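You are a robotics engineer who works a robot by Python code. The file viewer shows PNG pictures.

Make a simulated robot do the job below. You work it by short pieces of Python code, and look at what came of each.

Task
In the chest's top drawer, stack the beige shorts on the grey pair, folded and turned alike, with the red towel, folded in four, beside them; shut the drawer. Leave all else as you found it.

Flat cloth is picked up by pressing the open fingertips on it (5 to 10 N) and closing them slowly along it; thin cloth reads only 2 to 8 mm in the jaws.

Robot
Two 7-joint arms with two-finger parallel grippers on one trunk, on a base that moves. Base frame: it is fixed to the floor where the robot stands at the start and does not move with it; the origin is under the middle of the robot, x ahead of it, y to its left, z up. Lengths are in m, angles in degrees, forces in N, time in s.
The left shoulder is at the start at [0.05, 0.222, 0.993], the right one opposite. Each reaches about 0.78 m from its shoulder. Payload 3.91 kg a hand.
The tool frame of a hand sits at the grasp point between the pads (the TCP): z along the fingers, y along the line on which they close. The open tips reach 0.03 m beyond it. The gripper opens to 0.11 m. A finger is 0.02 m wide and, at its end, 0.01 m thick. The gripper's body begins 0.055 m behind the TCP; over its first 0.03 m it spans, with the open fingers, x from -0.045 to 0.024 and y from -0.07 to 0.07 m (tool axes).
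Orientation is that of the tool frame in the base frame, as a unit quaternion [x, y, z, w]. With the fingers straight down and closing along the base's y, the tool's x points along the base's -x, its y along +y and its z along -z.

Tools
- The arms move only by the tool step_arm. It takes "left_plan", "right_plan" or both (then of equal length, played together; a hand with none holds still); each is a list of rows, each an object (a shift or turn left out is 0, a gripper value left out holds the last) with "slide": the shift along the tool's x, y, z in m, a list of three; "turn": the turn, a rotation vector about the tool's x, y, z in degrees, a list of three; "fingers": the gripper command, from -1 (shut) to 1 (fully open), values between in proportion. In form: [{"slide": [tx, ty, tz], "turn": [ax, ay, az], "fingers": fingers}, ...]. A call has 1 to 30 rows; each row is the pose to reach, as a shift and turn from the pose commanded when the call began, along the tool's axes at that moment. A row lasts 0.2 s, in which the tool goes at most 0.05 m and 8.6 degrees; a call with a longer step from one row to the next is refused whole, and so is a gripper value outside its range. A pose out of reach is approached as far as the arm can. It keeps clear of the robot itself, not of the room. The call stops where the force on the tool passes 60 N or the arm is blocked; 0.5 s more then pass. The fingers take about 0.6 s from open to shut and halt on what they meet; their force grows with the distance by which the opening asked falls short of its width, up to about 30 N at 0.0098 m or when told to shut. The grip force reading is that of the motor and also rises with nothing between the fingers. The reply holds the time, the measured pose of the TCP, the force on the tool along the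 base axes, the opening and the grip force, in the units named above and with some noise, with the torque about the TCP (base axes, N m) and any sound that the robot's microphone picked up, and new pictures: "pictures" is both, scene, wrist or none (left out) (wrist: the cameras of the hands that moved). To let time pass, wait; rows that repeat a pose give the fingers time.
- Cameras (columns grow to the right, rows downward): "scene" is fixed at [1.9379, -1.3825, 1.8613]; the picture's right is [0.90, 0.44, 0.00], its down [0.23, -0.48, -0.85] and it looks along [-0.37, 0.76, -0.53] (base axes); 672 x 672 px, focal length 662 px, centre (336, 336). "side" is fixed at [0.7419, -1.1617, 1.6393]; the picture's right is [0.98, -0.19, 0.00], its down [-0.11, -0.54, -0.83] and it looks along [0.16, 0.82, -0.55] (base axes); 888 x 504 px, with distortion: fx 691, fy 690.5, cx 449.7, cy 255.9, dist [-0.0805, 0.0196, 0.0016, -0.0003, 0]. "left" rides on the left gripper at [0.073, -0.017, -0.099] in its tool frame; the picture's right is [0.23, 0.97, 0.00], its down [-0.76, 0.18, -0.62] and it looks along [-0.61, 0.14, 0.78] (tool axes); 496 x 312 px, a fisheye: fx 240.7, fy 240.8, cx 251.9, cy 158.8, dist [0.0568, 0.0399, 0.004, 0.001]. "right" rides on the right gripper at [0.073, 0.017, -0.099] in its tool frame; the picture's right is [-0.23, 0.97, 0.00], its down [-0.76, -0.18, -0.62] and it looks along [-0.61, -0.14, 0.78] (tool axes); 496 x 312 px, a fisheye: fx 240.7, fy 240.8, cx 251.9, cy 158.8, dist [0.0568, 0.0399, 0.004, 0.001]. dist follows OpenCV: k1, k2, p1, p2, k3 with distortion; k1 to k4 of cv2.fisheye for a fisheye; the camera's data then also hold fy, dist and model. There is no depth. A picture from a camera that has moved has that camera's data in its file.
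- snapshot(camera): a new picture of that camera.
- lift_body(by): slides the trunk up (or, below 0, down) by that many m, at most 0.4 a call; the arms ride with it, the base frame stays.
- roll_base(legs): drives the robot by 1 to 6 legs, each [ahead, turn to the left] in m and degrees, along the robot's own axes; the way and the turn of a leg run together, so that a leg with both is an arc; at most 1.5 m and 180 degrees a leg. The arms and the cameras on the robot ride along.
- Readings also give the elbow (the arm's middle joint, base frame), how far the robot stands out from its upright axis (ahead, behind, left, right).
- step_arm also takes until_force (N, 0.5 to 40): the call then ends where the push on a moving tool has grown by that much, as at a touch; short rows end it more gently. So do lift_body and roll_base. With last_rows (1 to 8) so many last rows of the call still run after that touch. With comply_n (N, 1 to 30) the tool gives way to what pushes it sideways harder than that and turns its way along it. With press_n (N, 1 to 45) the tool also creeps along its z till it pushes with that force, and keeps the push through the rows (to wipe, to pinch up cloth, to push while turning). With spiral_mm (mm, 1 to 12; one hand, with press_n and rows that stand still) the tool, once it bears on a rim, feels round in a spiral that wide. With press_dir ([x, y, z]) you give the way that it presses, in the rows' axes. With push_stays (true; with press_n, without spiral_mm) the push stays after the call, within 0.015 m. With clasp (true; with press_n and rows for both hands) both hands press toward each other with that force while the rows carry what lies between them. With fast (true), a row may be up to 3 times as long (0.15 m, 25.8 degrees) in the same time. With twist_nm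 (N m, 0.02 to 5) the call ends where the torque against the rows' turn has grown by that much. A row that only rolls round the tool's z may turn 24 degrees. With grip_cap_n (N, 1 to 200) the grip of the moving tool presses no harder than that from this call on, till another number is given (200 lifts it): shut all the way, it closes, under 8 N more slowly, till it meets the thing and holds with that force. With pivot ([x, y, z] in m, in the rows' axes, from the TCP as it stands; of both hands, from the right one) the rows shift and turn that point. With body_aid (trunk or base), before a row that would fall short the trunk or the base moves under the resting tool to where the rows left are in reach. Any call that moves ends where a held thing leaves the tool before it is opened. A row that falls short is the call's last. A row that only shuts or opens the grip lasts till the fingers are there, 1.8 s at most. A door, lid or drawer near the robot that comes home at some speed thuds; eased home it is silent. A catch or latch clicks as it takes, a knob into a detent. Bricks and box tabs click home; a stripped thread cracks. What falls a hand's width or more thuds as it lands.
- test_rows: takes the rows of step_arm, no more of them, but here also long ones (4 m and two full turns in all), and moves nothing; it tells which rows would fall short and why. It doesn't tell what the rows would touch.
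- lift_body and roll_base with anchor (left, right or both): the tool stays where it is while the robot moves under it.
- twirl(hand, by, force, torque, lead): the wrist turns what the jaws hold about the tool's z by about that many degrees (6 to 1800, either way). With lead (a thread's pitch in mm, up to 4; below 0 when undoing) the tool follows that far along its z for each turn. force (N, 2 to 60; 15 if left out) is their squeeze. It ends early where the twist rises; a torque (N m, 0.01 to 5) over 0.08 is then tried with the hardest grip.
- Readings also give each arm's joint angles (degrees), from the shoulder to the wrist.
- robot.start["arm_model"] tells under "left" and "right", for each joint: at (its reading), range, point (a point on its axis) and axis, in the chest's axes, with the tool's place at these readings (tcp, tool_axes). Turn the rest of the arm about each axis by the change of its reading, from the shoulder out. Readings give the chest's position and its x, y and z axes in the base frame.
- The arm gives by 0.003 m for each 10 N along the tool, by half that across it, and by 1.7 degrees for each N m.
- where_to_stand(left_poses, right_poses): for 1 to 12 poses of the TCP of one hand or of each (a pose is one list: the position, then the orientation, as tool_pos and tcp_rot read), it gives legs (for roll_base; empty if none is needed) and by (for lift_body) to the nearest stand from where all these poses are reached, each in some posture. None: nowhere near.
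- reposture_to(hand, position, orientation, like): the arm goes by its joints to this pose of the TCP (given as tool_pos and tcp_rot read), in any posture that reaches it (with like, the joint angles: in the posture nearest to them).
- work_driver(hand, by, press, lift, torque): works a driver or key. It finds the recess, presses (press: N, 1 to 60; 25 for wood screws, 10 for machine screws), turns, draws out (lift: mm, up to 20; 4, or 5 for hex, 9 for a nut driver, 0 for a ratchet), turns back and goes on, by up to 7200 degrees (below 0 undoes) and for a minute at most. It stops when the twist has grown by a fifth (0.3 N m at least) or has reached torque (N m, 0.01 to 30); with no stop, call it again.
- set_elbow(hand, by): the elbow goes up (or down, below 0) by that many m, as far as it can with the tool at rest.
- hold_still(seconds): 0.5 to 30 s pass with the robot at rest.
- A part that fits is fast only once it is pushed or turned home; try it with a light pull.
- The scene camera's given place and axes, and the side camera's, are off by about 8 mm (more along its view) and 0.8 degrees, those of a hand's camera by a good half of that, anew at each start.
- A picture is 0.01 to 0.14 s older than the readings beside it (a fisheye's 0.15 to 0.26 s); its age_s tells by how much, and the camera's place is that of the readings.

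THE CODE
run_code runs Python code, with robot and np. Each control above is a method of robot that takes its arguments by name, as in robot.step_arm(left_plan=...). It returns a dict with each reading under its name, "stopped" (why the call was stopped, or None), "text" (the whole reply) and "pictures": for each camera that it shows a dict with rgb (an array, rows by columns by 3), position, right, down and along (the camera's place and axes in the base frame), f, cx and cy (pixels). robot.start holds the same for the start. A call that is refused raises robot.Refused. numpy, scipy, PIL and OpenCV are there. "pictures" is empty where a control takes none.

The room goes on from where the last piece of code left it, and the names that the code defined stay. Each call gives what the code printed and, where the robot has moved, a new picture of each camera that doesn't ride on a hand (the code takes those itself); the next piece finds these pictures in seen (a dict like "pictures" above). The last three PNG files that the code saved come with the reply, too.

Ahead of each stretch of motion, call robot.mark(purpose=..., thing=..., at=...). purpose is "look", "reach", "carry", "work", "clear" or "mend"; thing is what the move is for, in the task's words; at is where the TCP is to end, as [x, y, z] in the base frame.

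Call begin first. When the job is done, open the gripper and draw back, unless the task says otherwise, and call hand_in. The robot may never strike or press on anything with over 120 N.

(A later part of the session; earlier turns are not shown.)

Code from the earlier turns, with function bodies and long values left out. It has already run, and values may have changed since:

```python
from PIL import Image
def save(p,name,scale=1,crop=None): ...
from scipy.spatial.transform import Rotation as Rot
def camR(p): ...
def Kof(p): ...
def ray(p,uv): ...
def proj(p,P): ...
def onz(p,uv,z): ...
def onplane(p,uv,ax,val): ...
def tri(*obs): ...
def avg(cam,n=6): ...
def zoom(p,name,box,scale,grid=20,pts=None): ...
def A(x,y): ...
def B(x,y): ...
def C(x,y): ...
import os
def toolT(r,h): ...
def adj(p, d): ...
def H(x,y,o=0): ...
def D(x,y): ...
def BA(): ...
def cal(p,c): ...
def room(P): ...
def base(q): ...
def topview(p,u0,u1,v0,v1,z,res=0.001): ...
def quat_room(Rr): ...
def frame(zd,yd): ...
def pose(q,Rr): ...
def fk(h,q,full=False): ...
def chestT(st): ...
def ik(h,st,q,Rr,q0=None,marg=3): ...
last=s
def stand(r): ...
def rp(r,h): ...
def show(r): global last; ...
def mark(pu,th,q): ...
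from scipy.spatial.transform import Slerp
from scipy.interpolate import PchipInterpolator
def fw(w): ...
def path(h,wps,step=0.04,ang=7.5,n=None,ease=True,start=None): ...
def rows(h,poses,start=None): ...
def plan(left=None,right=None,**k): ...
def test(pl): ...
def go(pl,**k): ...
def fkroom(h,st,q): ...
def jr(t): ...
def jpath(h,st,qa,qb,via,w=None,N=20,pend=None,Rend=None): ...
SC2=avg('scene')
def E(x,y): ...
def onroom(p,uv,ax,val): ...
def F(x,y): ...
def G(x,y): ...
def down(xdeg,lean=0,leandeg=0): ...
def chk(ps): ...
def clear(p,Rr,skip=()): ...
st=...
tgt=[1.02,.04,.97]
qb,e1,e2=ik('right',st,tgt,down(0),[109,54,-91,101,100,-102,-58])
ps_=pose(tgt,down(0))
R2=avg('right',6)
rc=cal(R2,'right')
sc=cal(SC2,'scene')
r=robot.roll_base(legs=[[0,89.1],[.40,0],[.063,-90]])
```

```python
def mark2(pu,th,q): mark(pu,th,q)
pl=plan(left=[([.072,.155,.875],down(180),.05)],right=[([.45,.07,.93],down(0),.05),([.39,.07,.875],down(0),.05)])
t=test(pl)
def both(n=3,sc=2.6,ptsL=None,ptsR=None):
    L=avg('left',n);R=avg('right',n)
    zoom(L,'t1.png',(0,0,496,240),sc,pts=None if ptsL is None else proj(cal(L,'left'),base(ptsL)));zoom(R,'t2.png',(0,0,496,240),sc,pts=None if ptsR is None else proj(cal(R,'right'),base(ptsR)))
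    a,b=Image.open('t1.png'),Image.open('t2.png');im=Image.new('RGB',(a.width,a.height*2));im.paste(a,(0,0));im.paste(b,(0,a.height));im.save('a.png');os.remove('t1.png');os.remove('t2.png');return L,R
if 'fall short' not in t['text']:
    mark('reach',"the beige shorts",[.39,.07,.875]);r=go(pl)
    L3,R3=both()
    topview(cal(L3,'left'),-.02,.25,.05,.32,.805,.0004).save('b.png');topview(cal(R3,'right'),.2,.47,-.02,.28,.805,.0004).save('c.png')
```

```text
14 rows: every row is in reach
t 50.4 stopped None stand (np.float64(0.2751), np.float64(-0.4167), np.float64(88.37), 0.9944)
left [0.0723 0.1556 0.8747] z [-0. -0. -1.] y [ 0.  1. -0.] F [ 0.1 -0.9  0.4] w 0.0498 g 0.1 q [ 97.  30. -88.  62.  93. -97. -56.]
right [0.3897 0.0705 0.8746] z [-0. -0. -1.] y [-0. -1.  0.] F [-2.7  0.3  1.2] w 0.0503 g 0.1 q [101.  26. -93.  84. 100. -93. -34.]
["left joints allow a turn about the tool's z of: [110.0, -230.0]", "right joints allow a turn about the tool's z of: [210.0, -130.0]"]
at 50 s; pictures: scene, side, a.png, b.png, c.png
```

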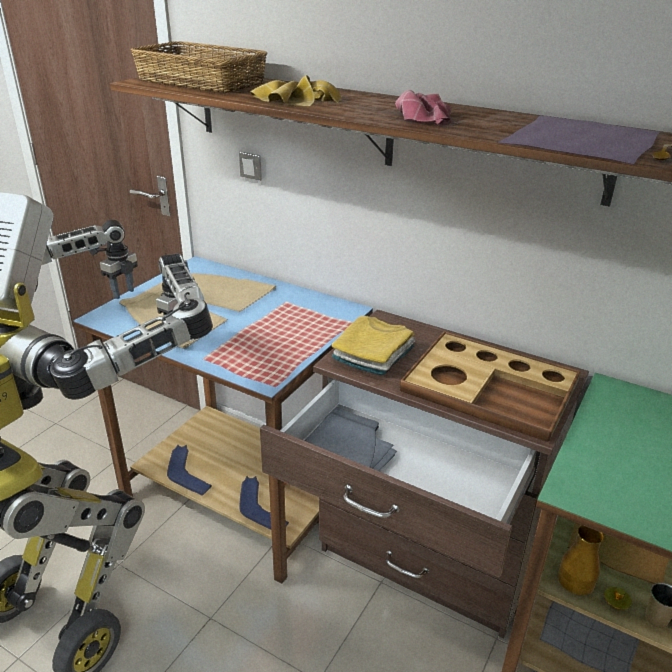

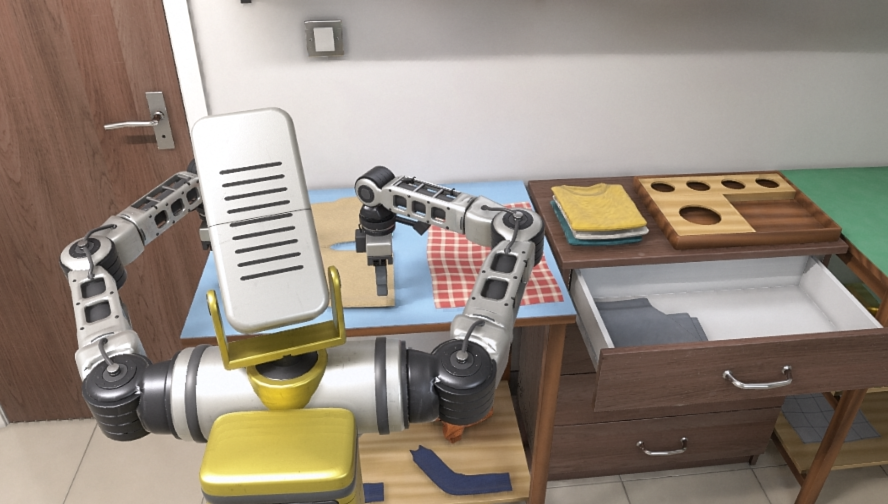

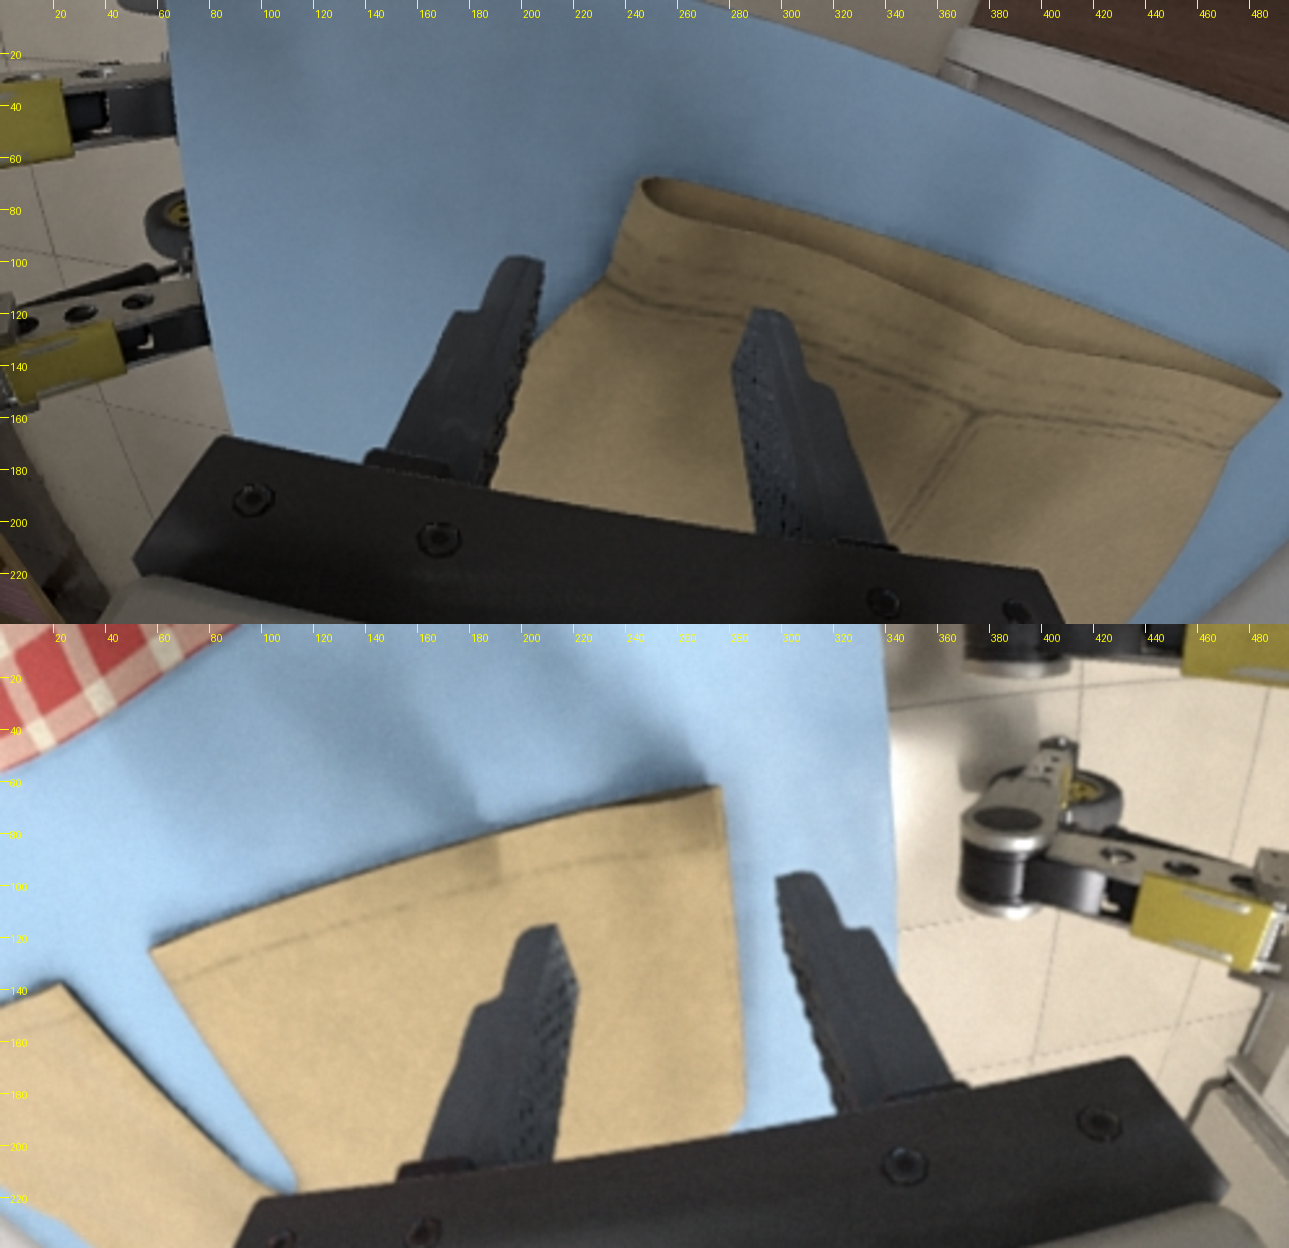

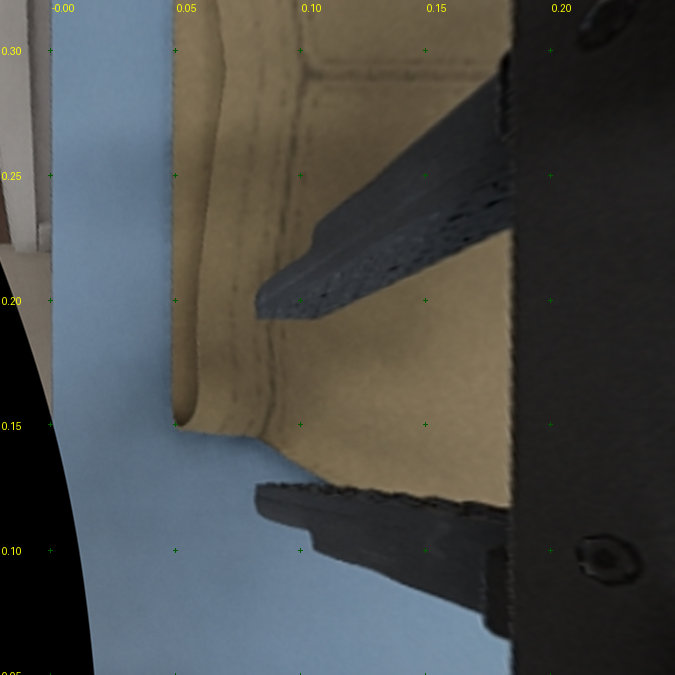

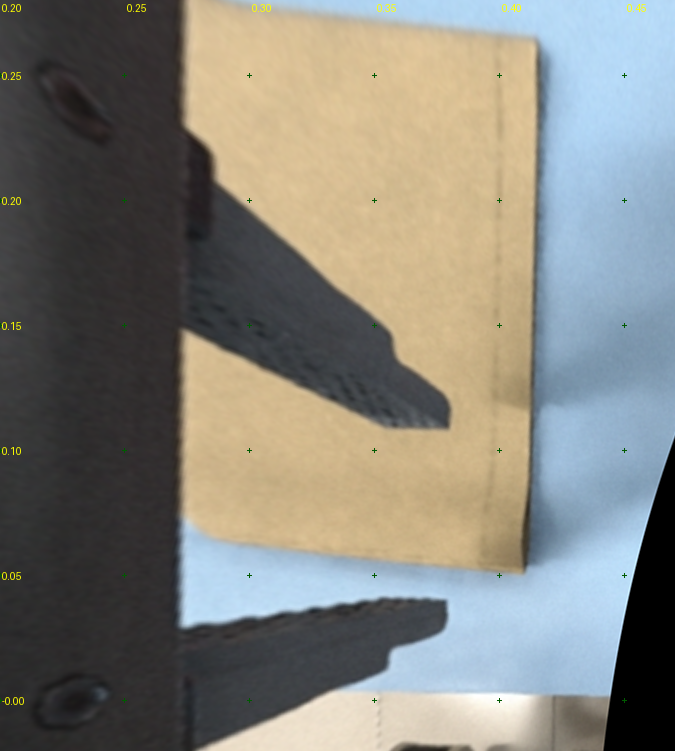

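```python
mark('reach',"the beige shorts",[.392,.064,.83])
r=go(plan(left=[([.072,.157,.840],down(180),.046)],right=[([.392,.064,.840],down(0),.046)],step=.015))
r=go({'left_plan':[{}]*4,'right_plan':[{}]*4} if False else {'left_plan':[{'slide':[0,0,0]}]*5,'right_plan':[{'slide':[0,0,0]}]*5},press_n=7)
L4,R4=both()
```

```text
t 51.4 stopped None stand (np.float64(0.2751), np.float64(-0.4167), np.float64(88.37), 0.9944)
left [0.0717 0.1563 0.8397] z [ 0.01  0.   -1.  ] y [0. 1. 0.] F [ 0.3 -0.9  1.9] w 0.0457 g 0.2 q [ 93.  30. -89.  63.  91. -94. -56.]
right [0.3918 0.0644 0.8397] z [ 0.01  0.   -1.  ] y [-0. -1. -0.] F [-2.6  0.8  1.6] w 0.0462 g 0.1 q [ 98.  28. -95.  88.  97. -89. -32.]
["left joints allow a turn about the tool's z of: [110.0, -230.0]", "right joints allow a turn about the tool's z of: [220.0, -140.0]"]
t 52.9 stopped None stand (np.float64(0.2751), np.float64(-0.4167), np.float64(88.37), 0.9945)
left [0.0717 0.1566 0.8331] z [ 0.01  0.01 -1.  ] y [0.   1.   0.01] F [ 1.6 -1.3  5.7] w 0.0456 g 0.0 q [ 92.  31. -89.  64.  91. -93. -56.]
right [0.3922 0.0641 0.833 ] z [ 0.    0.01 -1.  ] y [-0.   -1.   -0.01] F [-3.   0.9  2.1] w 0.0462 g 0.0 q [ 97.  28. -95.  88.  96. -89. -32.]
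["left joints allow a turn about the tool's z of: [110.0, -220.0]", "right joints allow a turn about the tool's z of: [200.0, -140.0]"]
at 53 s; pictures: scene, side, a.png
```

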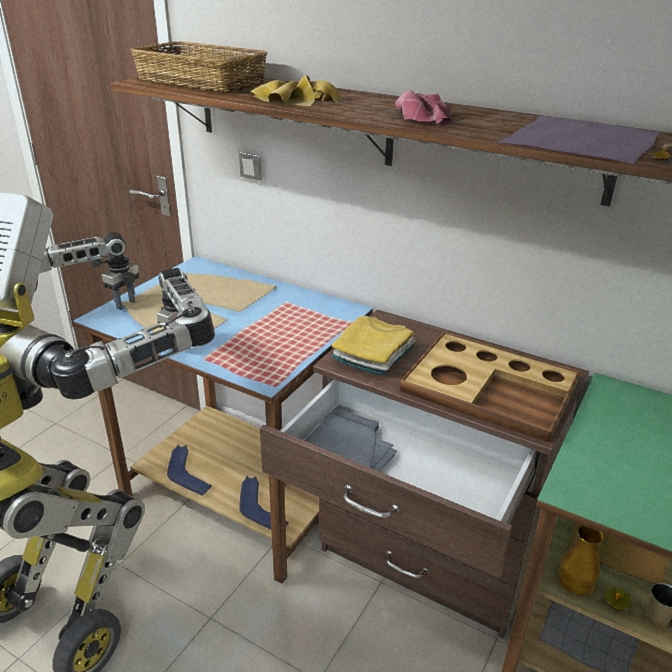

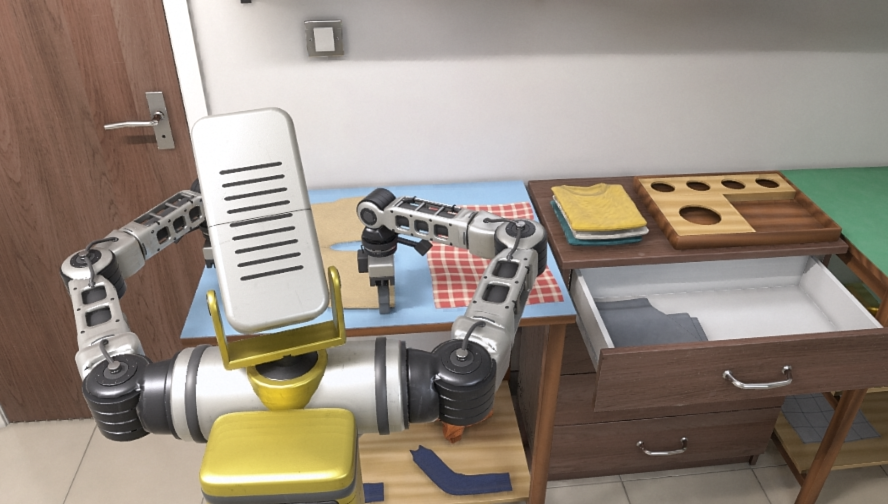

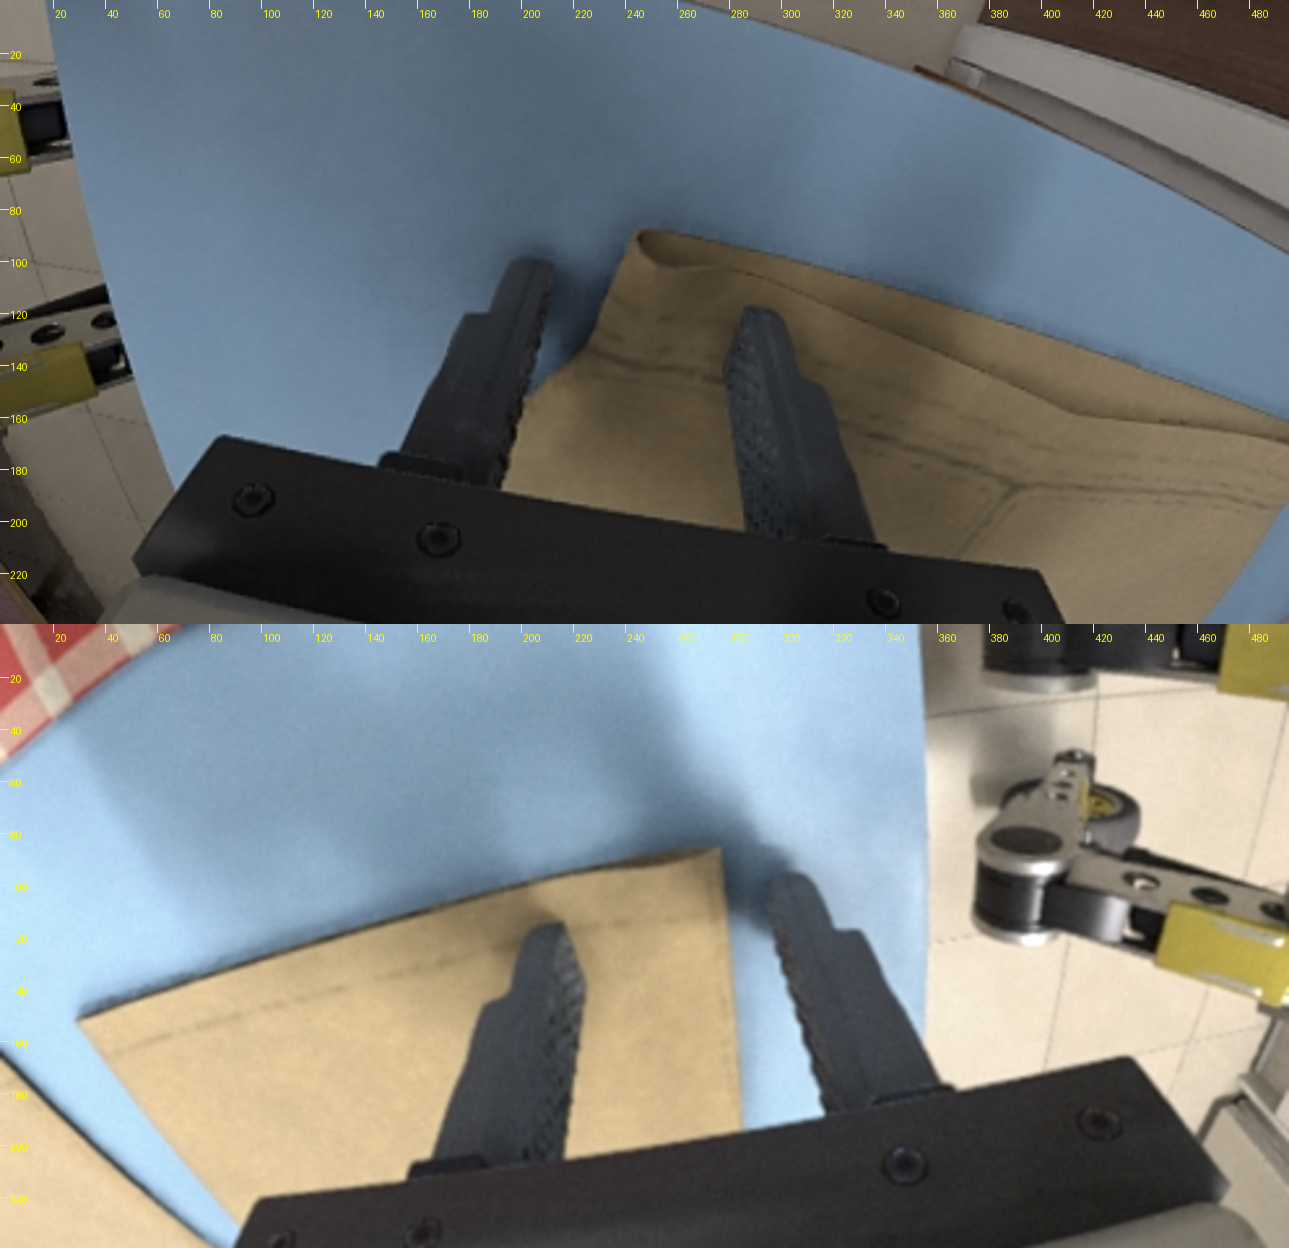

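```python
def closing(w0,pre=3,n=7):
    return [{'slide':[0,0,0]}]*pre+[{'slide':[0,0,0],'fingers':fw(w0*(1-(i+1)/n))} for i in range(n)]
mark('work',"the beige shorts",[.392,.064,.83])
r=go({'left_plan':closing(.046),'right_plan':closing(.046)},press_n=7)
L4,R4=both()
```

```text
t 56.7 stopped None stand (np.float64(0.2751), np.float64(-0.4167), np.float64(88.37), 0.9944)
left [0.0733 0.1569 0.8331] z [ 0.    0.01 -1.  ] y [-0.    1.    0.01] F [ 2.5 -0.7  7. ] w 0.0048 g 20.0 q [ 92.  30. -88.  64.  90. -93. -55.]
right [0.3922 0.0639 0.8326] z [ 0.01  0.01 -1.  ] y [-0.   -1.   -0.01] F [-1.9  0.6  7.7] w 0.0089 g 29.6 q [ 97.  28. -95.  88.  96. -89. -32.]
["left joints allow a turn about the tool's z of: [110.0, -220.0]", "right joints allow a turn about the tool's z of: [200.0, -140.0]"]
at 57 s; pictures: scene, side, a.png
```

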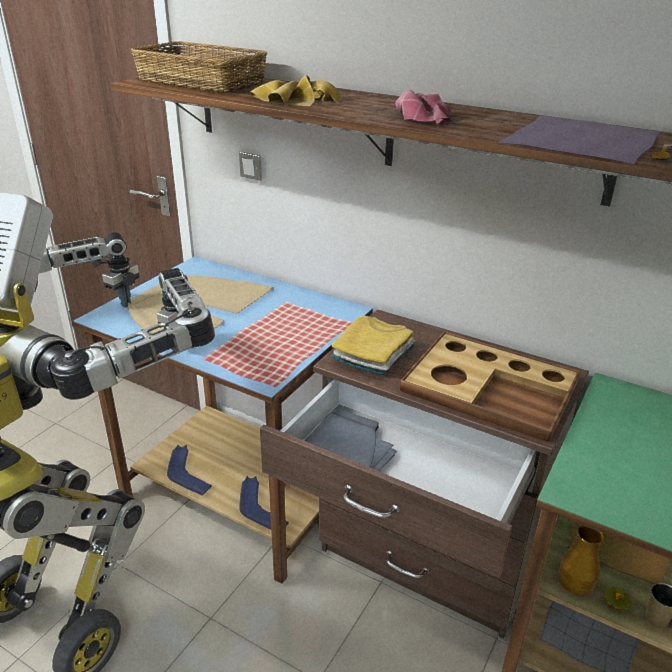

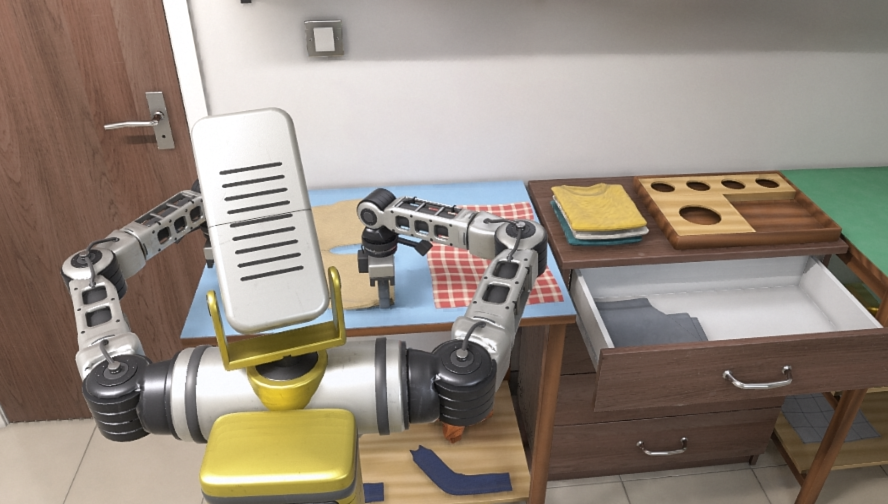

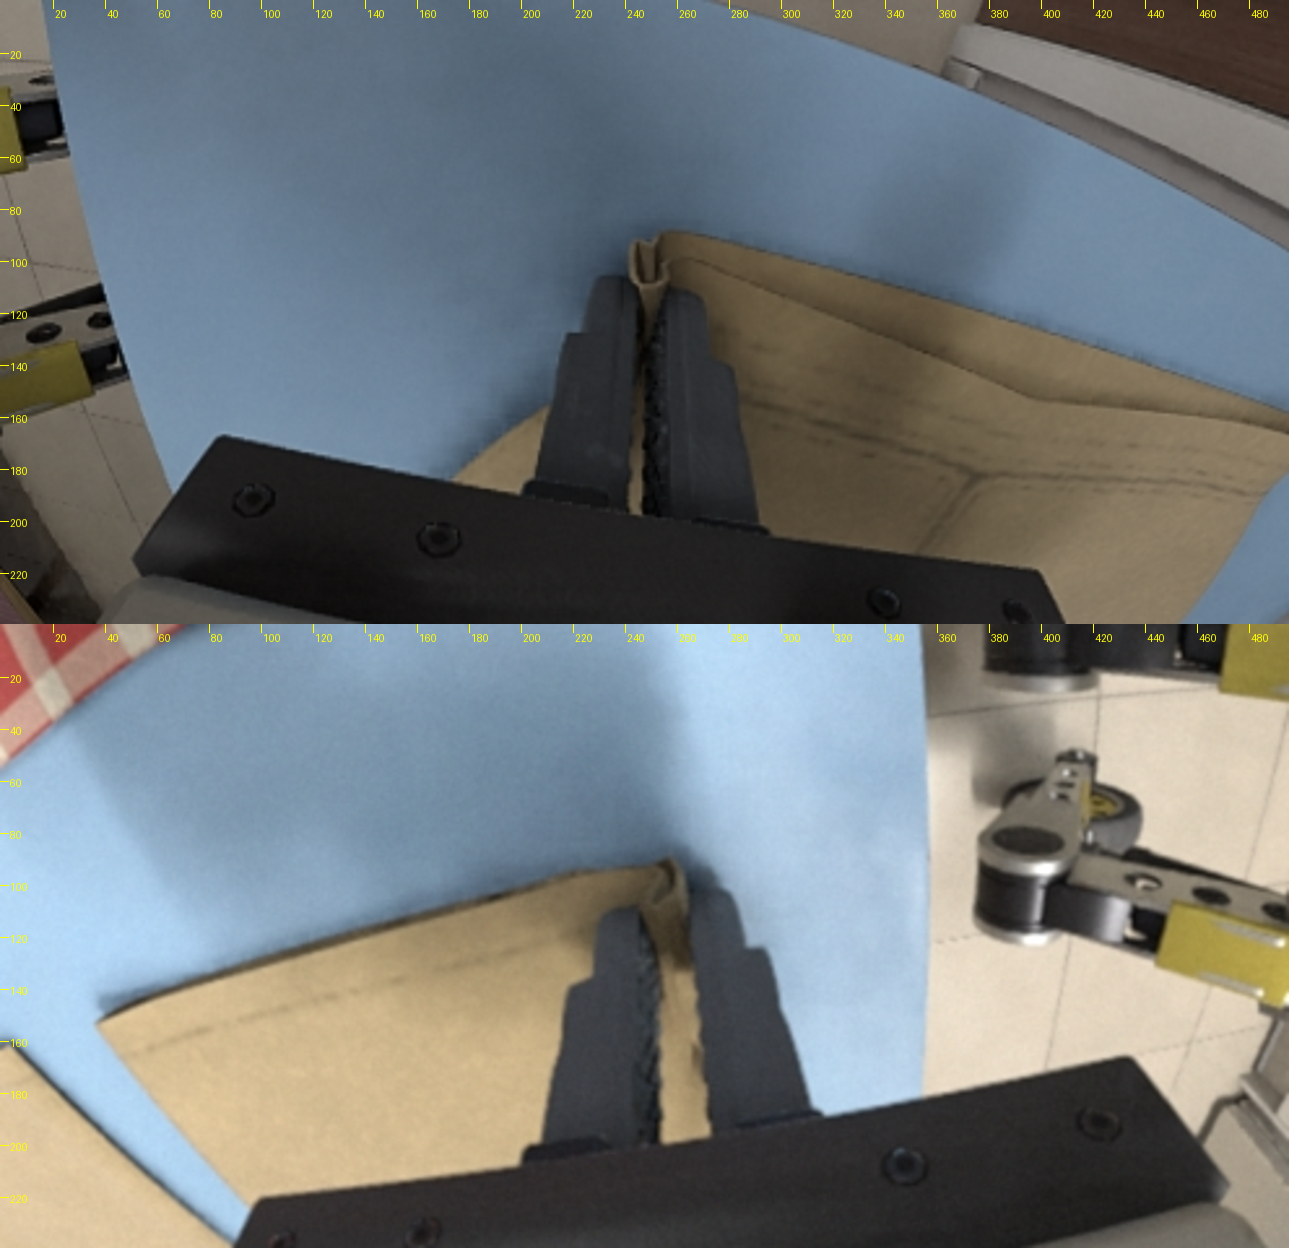

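```python
vc=.112
pl=plan(left=[([.073,.14,.850],down(180)),([.073,.03,.856],None),([.073,vc-.113,.858],None),([.073,vc-.085,.893],None)],
        right=[([.392,.047,.850],down(0)),([.392,-.063,.860],None),([.392,vc-.204,.868],None),([.392,vc-.145,.958],None)],step=.02)
# keep the two hands in step: same waypoints at the same rows
def sync(left,right,ns):
    out={}
    for h,w in(('left',left),('right',right)):
        p0,R0_=rp(last,h);P=[p0]+[np.array(a[0],float) for a in w];Rs=[R0_]
        for a in w:Rs.append(Rs[-1] if len(a)<2 or a[1] is None else a[1])
        c=np.r_[0,np.cumsum(ns)];f=PchipInterpolator(c,np.array(P));sl=Slerp(c,Rot.from_matrix(np.array(Rs)));ps=[]
        for k in range(1,c[-1]+1):
            j=np.searchsorted(c,k)-1;ps.append((f(k),sl(k).as_matrix(),w[j][2] if len(w[j])>2 else None))
        out[h+'_plan']=rows(h,ps)
    return out
pl=sync([([.073,.142,.850],down(180)),([.073,vc-.113,.858]),([.073,vc-.085,.893])] if False else [([.073,.142,.850],down(180)),([.073,vc-.113,.858],),([.073,vc-.085,.893],)],
        [([.392,.049,.851],down(0)),([.392,vc-.204,.866],),([.392,vc-.145,.958],)],[2,8,6])
t=test(pl)
if 'fall short' not in t['text']:
    mark('work',"the beige shorts",[.392,vc-.145,.958]);r=go(pl)
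    L5,R5=both()
    SC5=avg('scene',4);SD5=avg('side',4)
    im=Image.new('RGB',(1500,650));im.paste(topview(cal(SC5,'scene'),-.05,.55,-.05,.47,.803,.0008),(0,0));im.paste(topview(cal(SD5,'side'),-.05,.55,-.05,.47,.803,.0008),(750,0));im.save('b.png')
```

```text
16 rows: every row is in reach
t 60.4 stopped None stand (np.float64(0.2751), np.float64(-0.4167), np.float64(88.37), 0.9941)
left [0.0715 0.0269 0.8888] z [-0. -0. -1.] y [-0.  1. -0.] F [ 2.2  1.3 -0.6] w 0.0046 g 18.3 q [  98.   48.  -84.  102.   98. -101.  -34.]
right [ 0.3925 -0.032   0.9554] z [-0.   -0.01 -1.  ] y [ 0.01 -1.    0.01] F [-3.  -0.5  1. ] w 0.0078 g 25.5 q [ 110.   34.  -86.  105.  111. -101.  -19.]
["left joints allow a turn about the tool's z of: [130.0, -210.0]", "right joints allow a turn about the tool's z of: [220.0, -150.0]"]
at 61 s; pictures: scene, side, a.png, b.png
```

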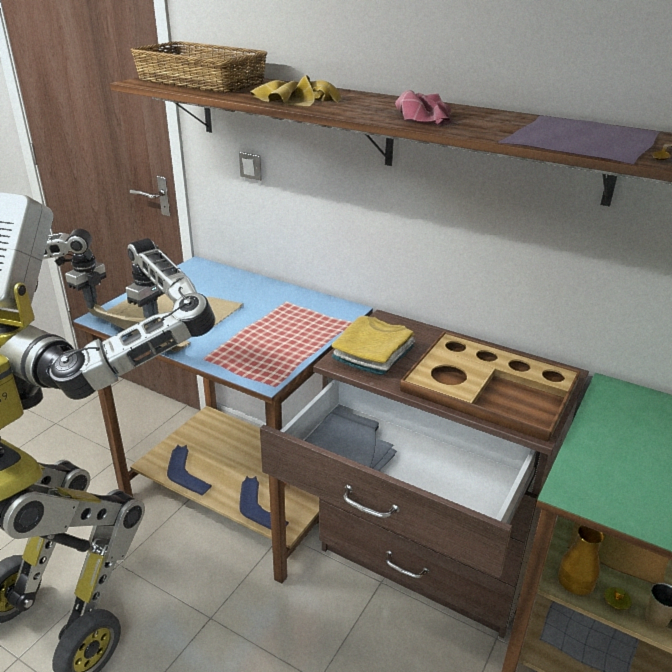

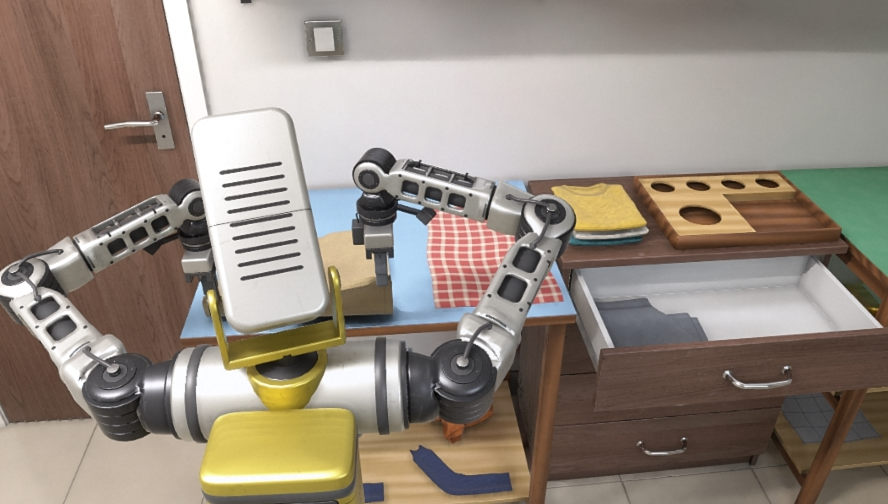

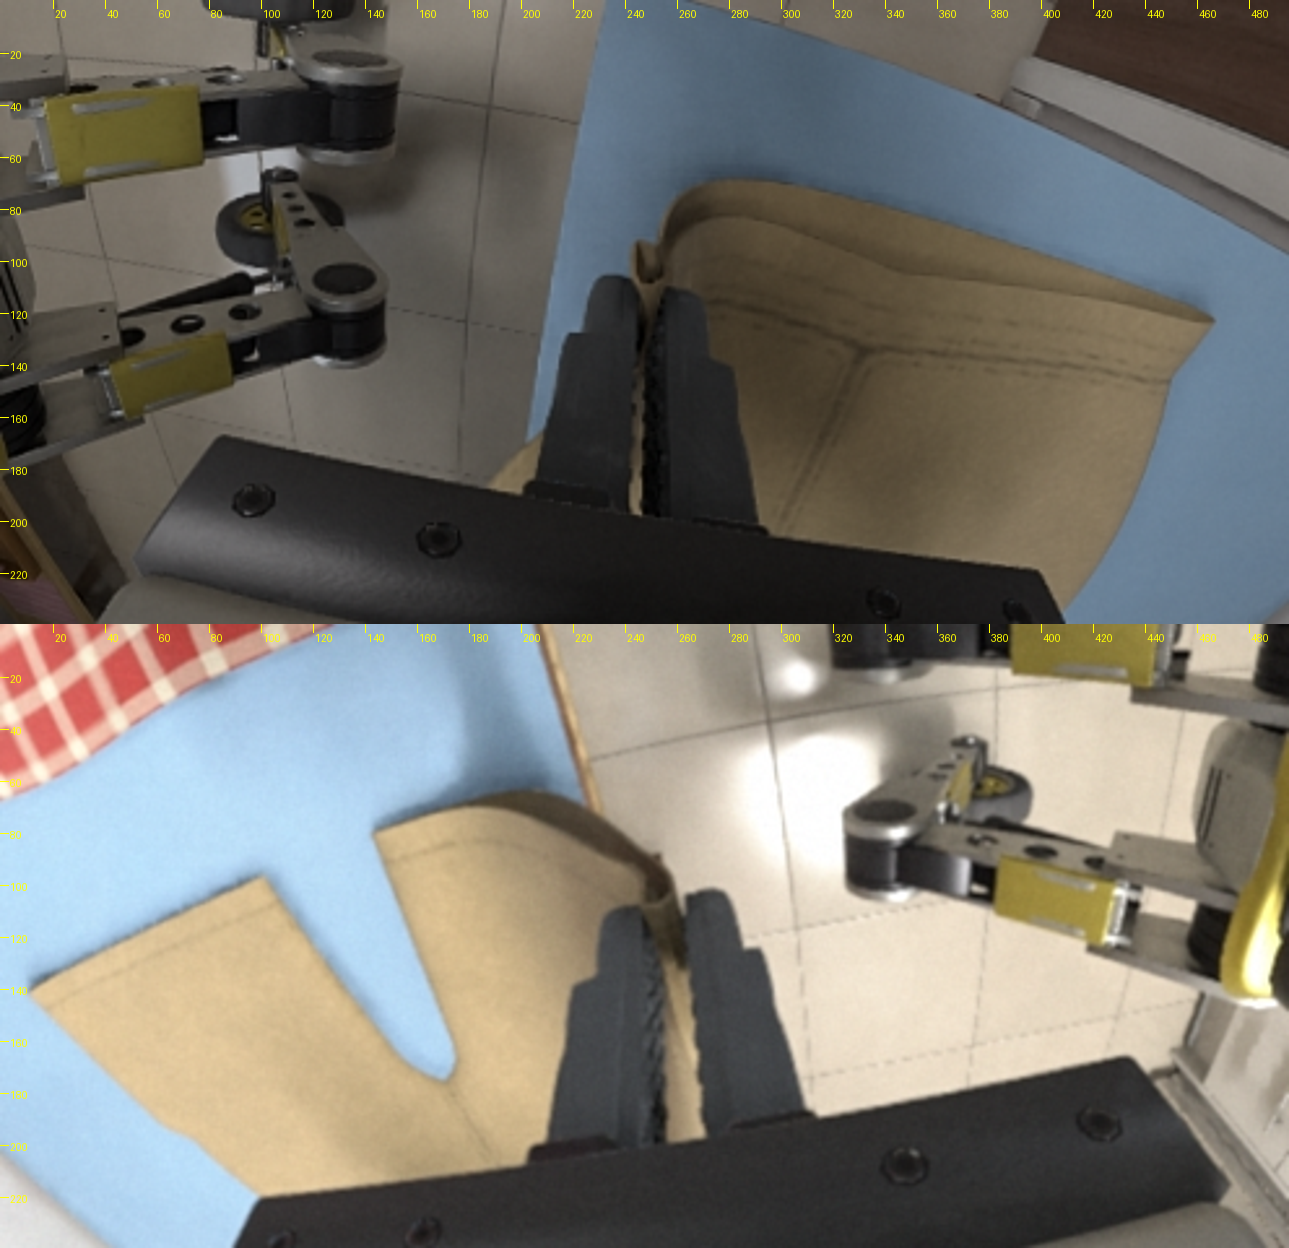

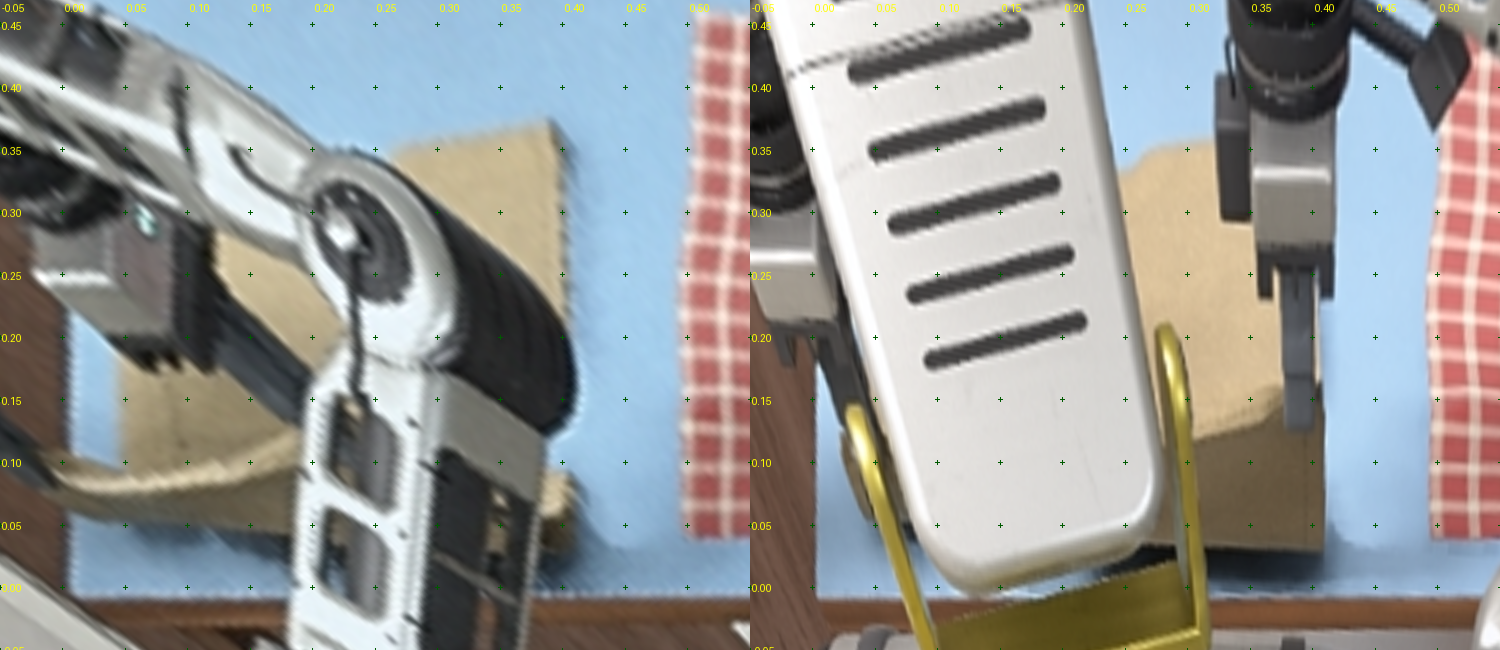

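```python
def Wl(x,y): return (x/2.6-.5,y/2.6-.5)
def Wr(x,y): return (x/2.6-.5,(y-624)/2.6-.5)
lc=cal(L5,'left');rc=cal(R5,'right')
for z in(.803,.81):
    print(z,onroom(lc,[Wl(1214,320),Wl(1170,381),Wl(865,350)],2,z).round(3)[:,:2].tolist(),onroom(rc,[Wr(27,994),Wr(266,875),Wr(445,1080),Wr(373,833)],2,z).round(3)[:,:2].tolist())
im=Image.new('RGB',(1500,900));im.paste(topview(lc,-.05,.25,-.02,.34,.805,.0004),(0,0));im.paste(topview(rc,.2,.5,.02,.38,.805,.0004),(750,0));im.save('b.png')
```

```text
0.803 [[0.038, 0.264], [0.071, 0.265], [0.096, 0.115]] [[0.398, 0.384], [0.407, 0.158], [0.266, 0.125], [0.408, 0.095]]
0.81 [[0.037, 0.255], [0.068, 0.255], [0.092, 0.111]] [[0.4, 0.372], [0.409, 0.153], [0.271, 0.121], [0.41, 0.091]]
at 61 s; pictures: b.png
```

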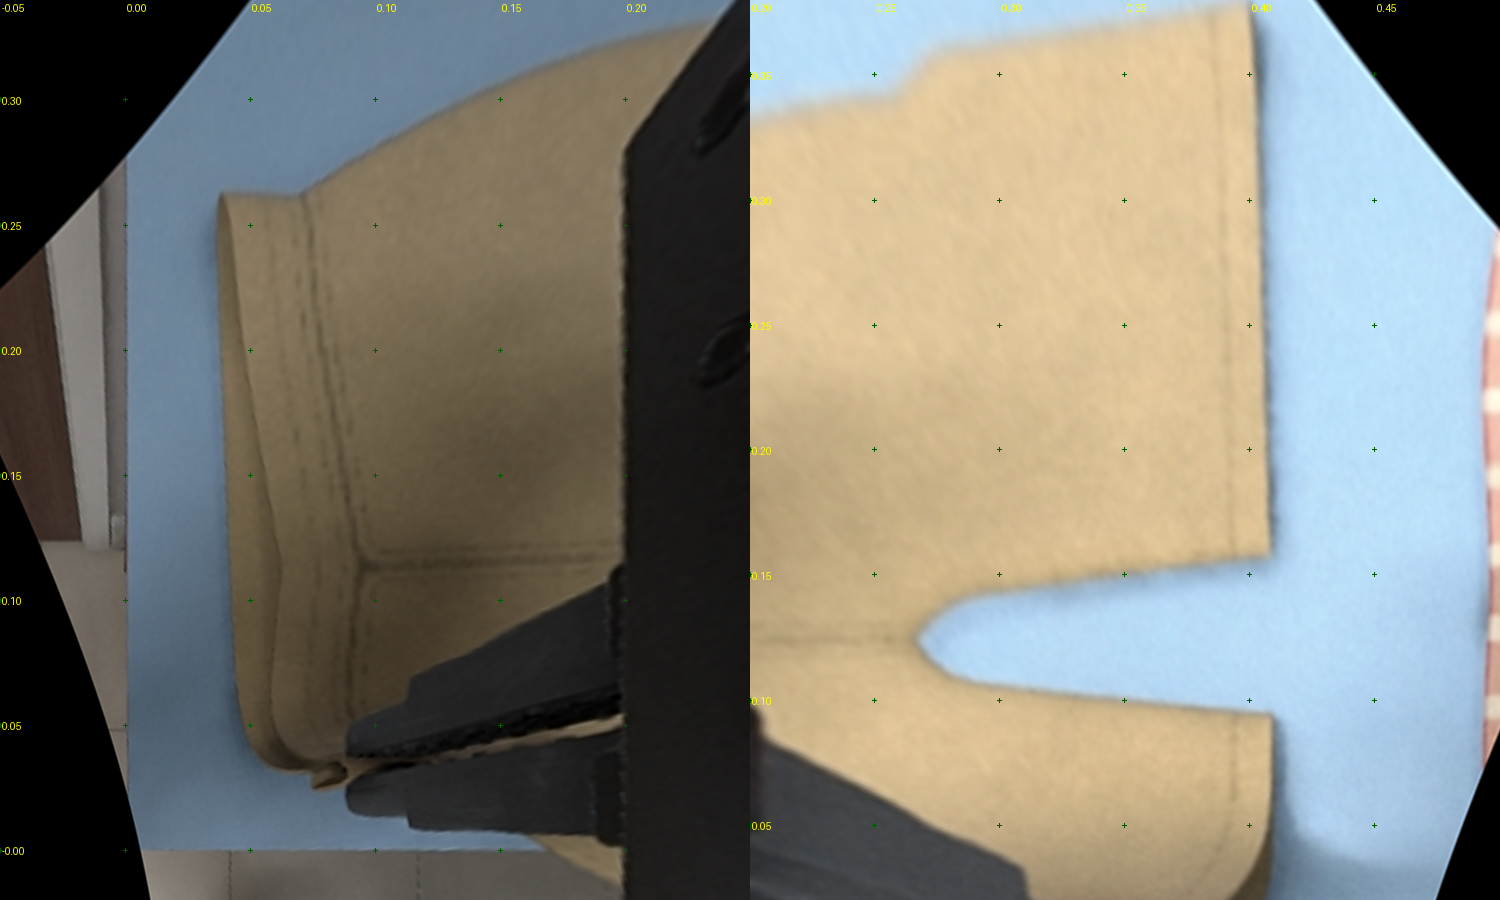

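```python
mark('work',"the beige shorts",[.397,.148,.955])
r=robot.roll_base(legs=[[.18,2]]);show(r)
def tipto(tip,Rr): return np.array(tip,float)-.03*Rr[:,2]
RLe=down(183,12,270);RRe=down(3,10,270)
pl=sync([(tipto([.066,.212,.848],down(181)),down(181,4,270)),(tipto([.060,.224,.824],RLe),RLe)],
        [(tipto([.386,.26,.895],down(1)),down(1,4,270)),(tipto([.379,.331,.824],RRe),RRe)],[5,6])
t=test(pl)
L5,R5=both()
```

```text
t 62.4 stopped None stand (np.float64(0.2743), np.float64(-0.2408), np.float64(90.37), 0.9942)
left [0.0573 0.1992 0.8883] z [-0. -0. -1.] y [-0.04  1.   -0.  ] F [ 0.5  0.1 -1.9] w 0.0046 g 19.0 q [  98.   48.  -84.  102.   98. -100.  -34.]
right [0.3802 0.1516 0.9547] z [-0.   -0.01 -1.  ] y [ 0.04 -1.    0.01] F [-2.6 -0.4  0.2] w 0.0078 g 25.6 q [ 110.   34.  -86.  105.  111. -101.  -19.]
11 rows: every row is in reach
at 63 s; pictures: scene, side, a.png
```

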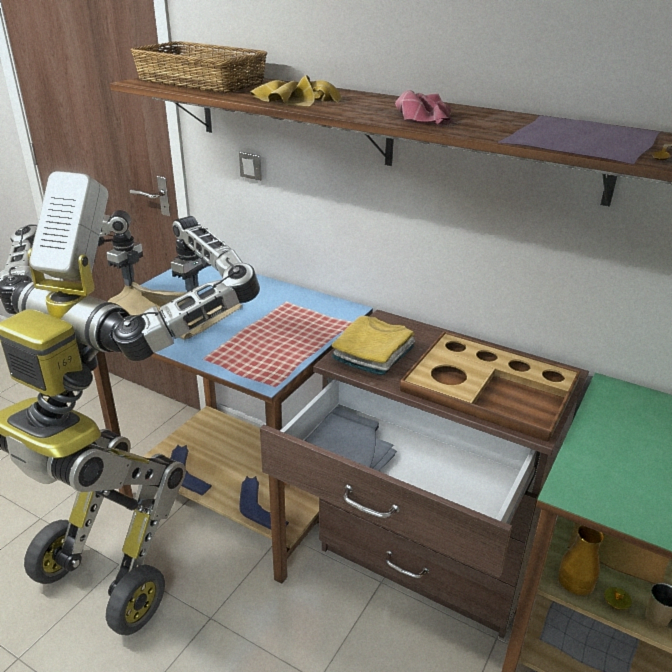

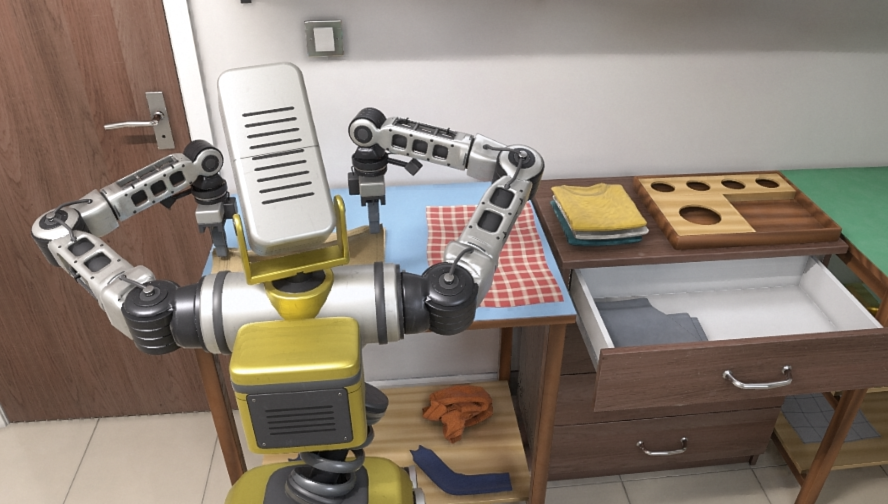

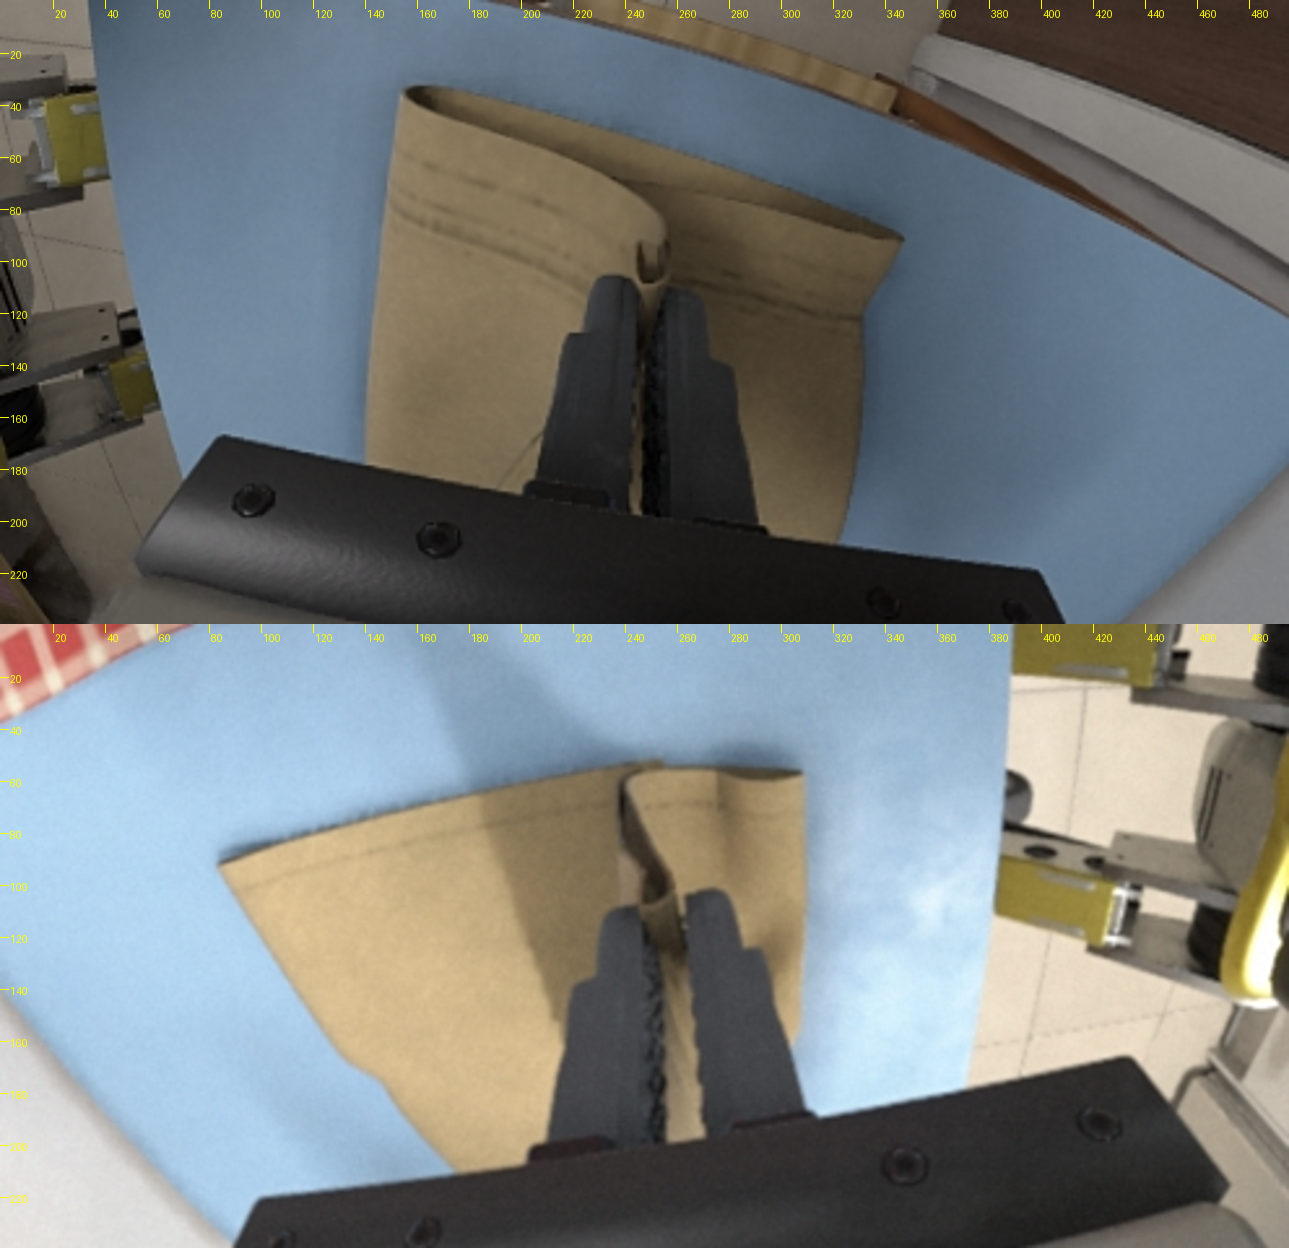

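```python
lc=cal(L5,'left');rc=cal(R5,'right')
a=onroom(lc,[Wl(904,239)],2,.808)[0];b=onroom(rc,[Wr(219,864)],2,.808)[0];print(a,b)
pl=sync([(tipto([.060,.212,.848],down(181)),down(182,4,270)),(tipto([a[0]+.023,a[1]-.031,.824],RLe),RLe)],
        [(tipto([.383,.265,.895],down(1)),down(2,4,270)),(tipto([b[0]-.019,b[1]-.031,.824],RRe),RRe)],[5,6])
t=test(pl)
if 'fall short' not in t['text']:
    mark('work',"the beige shorts",[b[0]-.019,b[1]-.026,.854]);r=go(pl);L6,R6=both()
```

```text
[0.03300523 0.27859773 0.808     ] [0.4024846 0.3604259 0.808    ]
11 rows: every row is in reach
t 65.4 stopped None stand (np.float64(0.2759), np.float64(-0.2356), np.float64(90.57), 0.9939)
left [0.0561 0.2534 0.8534] z [ 0.   -0.2  -0.98] y [-0.05  0.98 -0.2 ] F [ 1.7 -1.1  0.4] w 0.0046 g 19.0 q [  93.   37.  -86.   77.   99. -105.  -46.]
right [0.3833 0.3346 0.8535] z [-0.   -0.17 -0.99] y [ 0.05 -0.98  0.17] F [-2.  -1.9  0.9] w 0.0079 g 25.9 q [  96.    8.  -93.   39.  100. -102.  -61.]
["left joints allow a turn about the tool's z of: [120.0, -220.0]", "right joints allow a turn about the tool's z of: [230.0, -110.0]"]
at 66 s; pictures: scene, side, a.png
```

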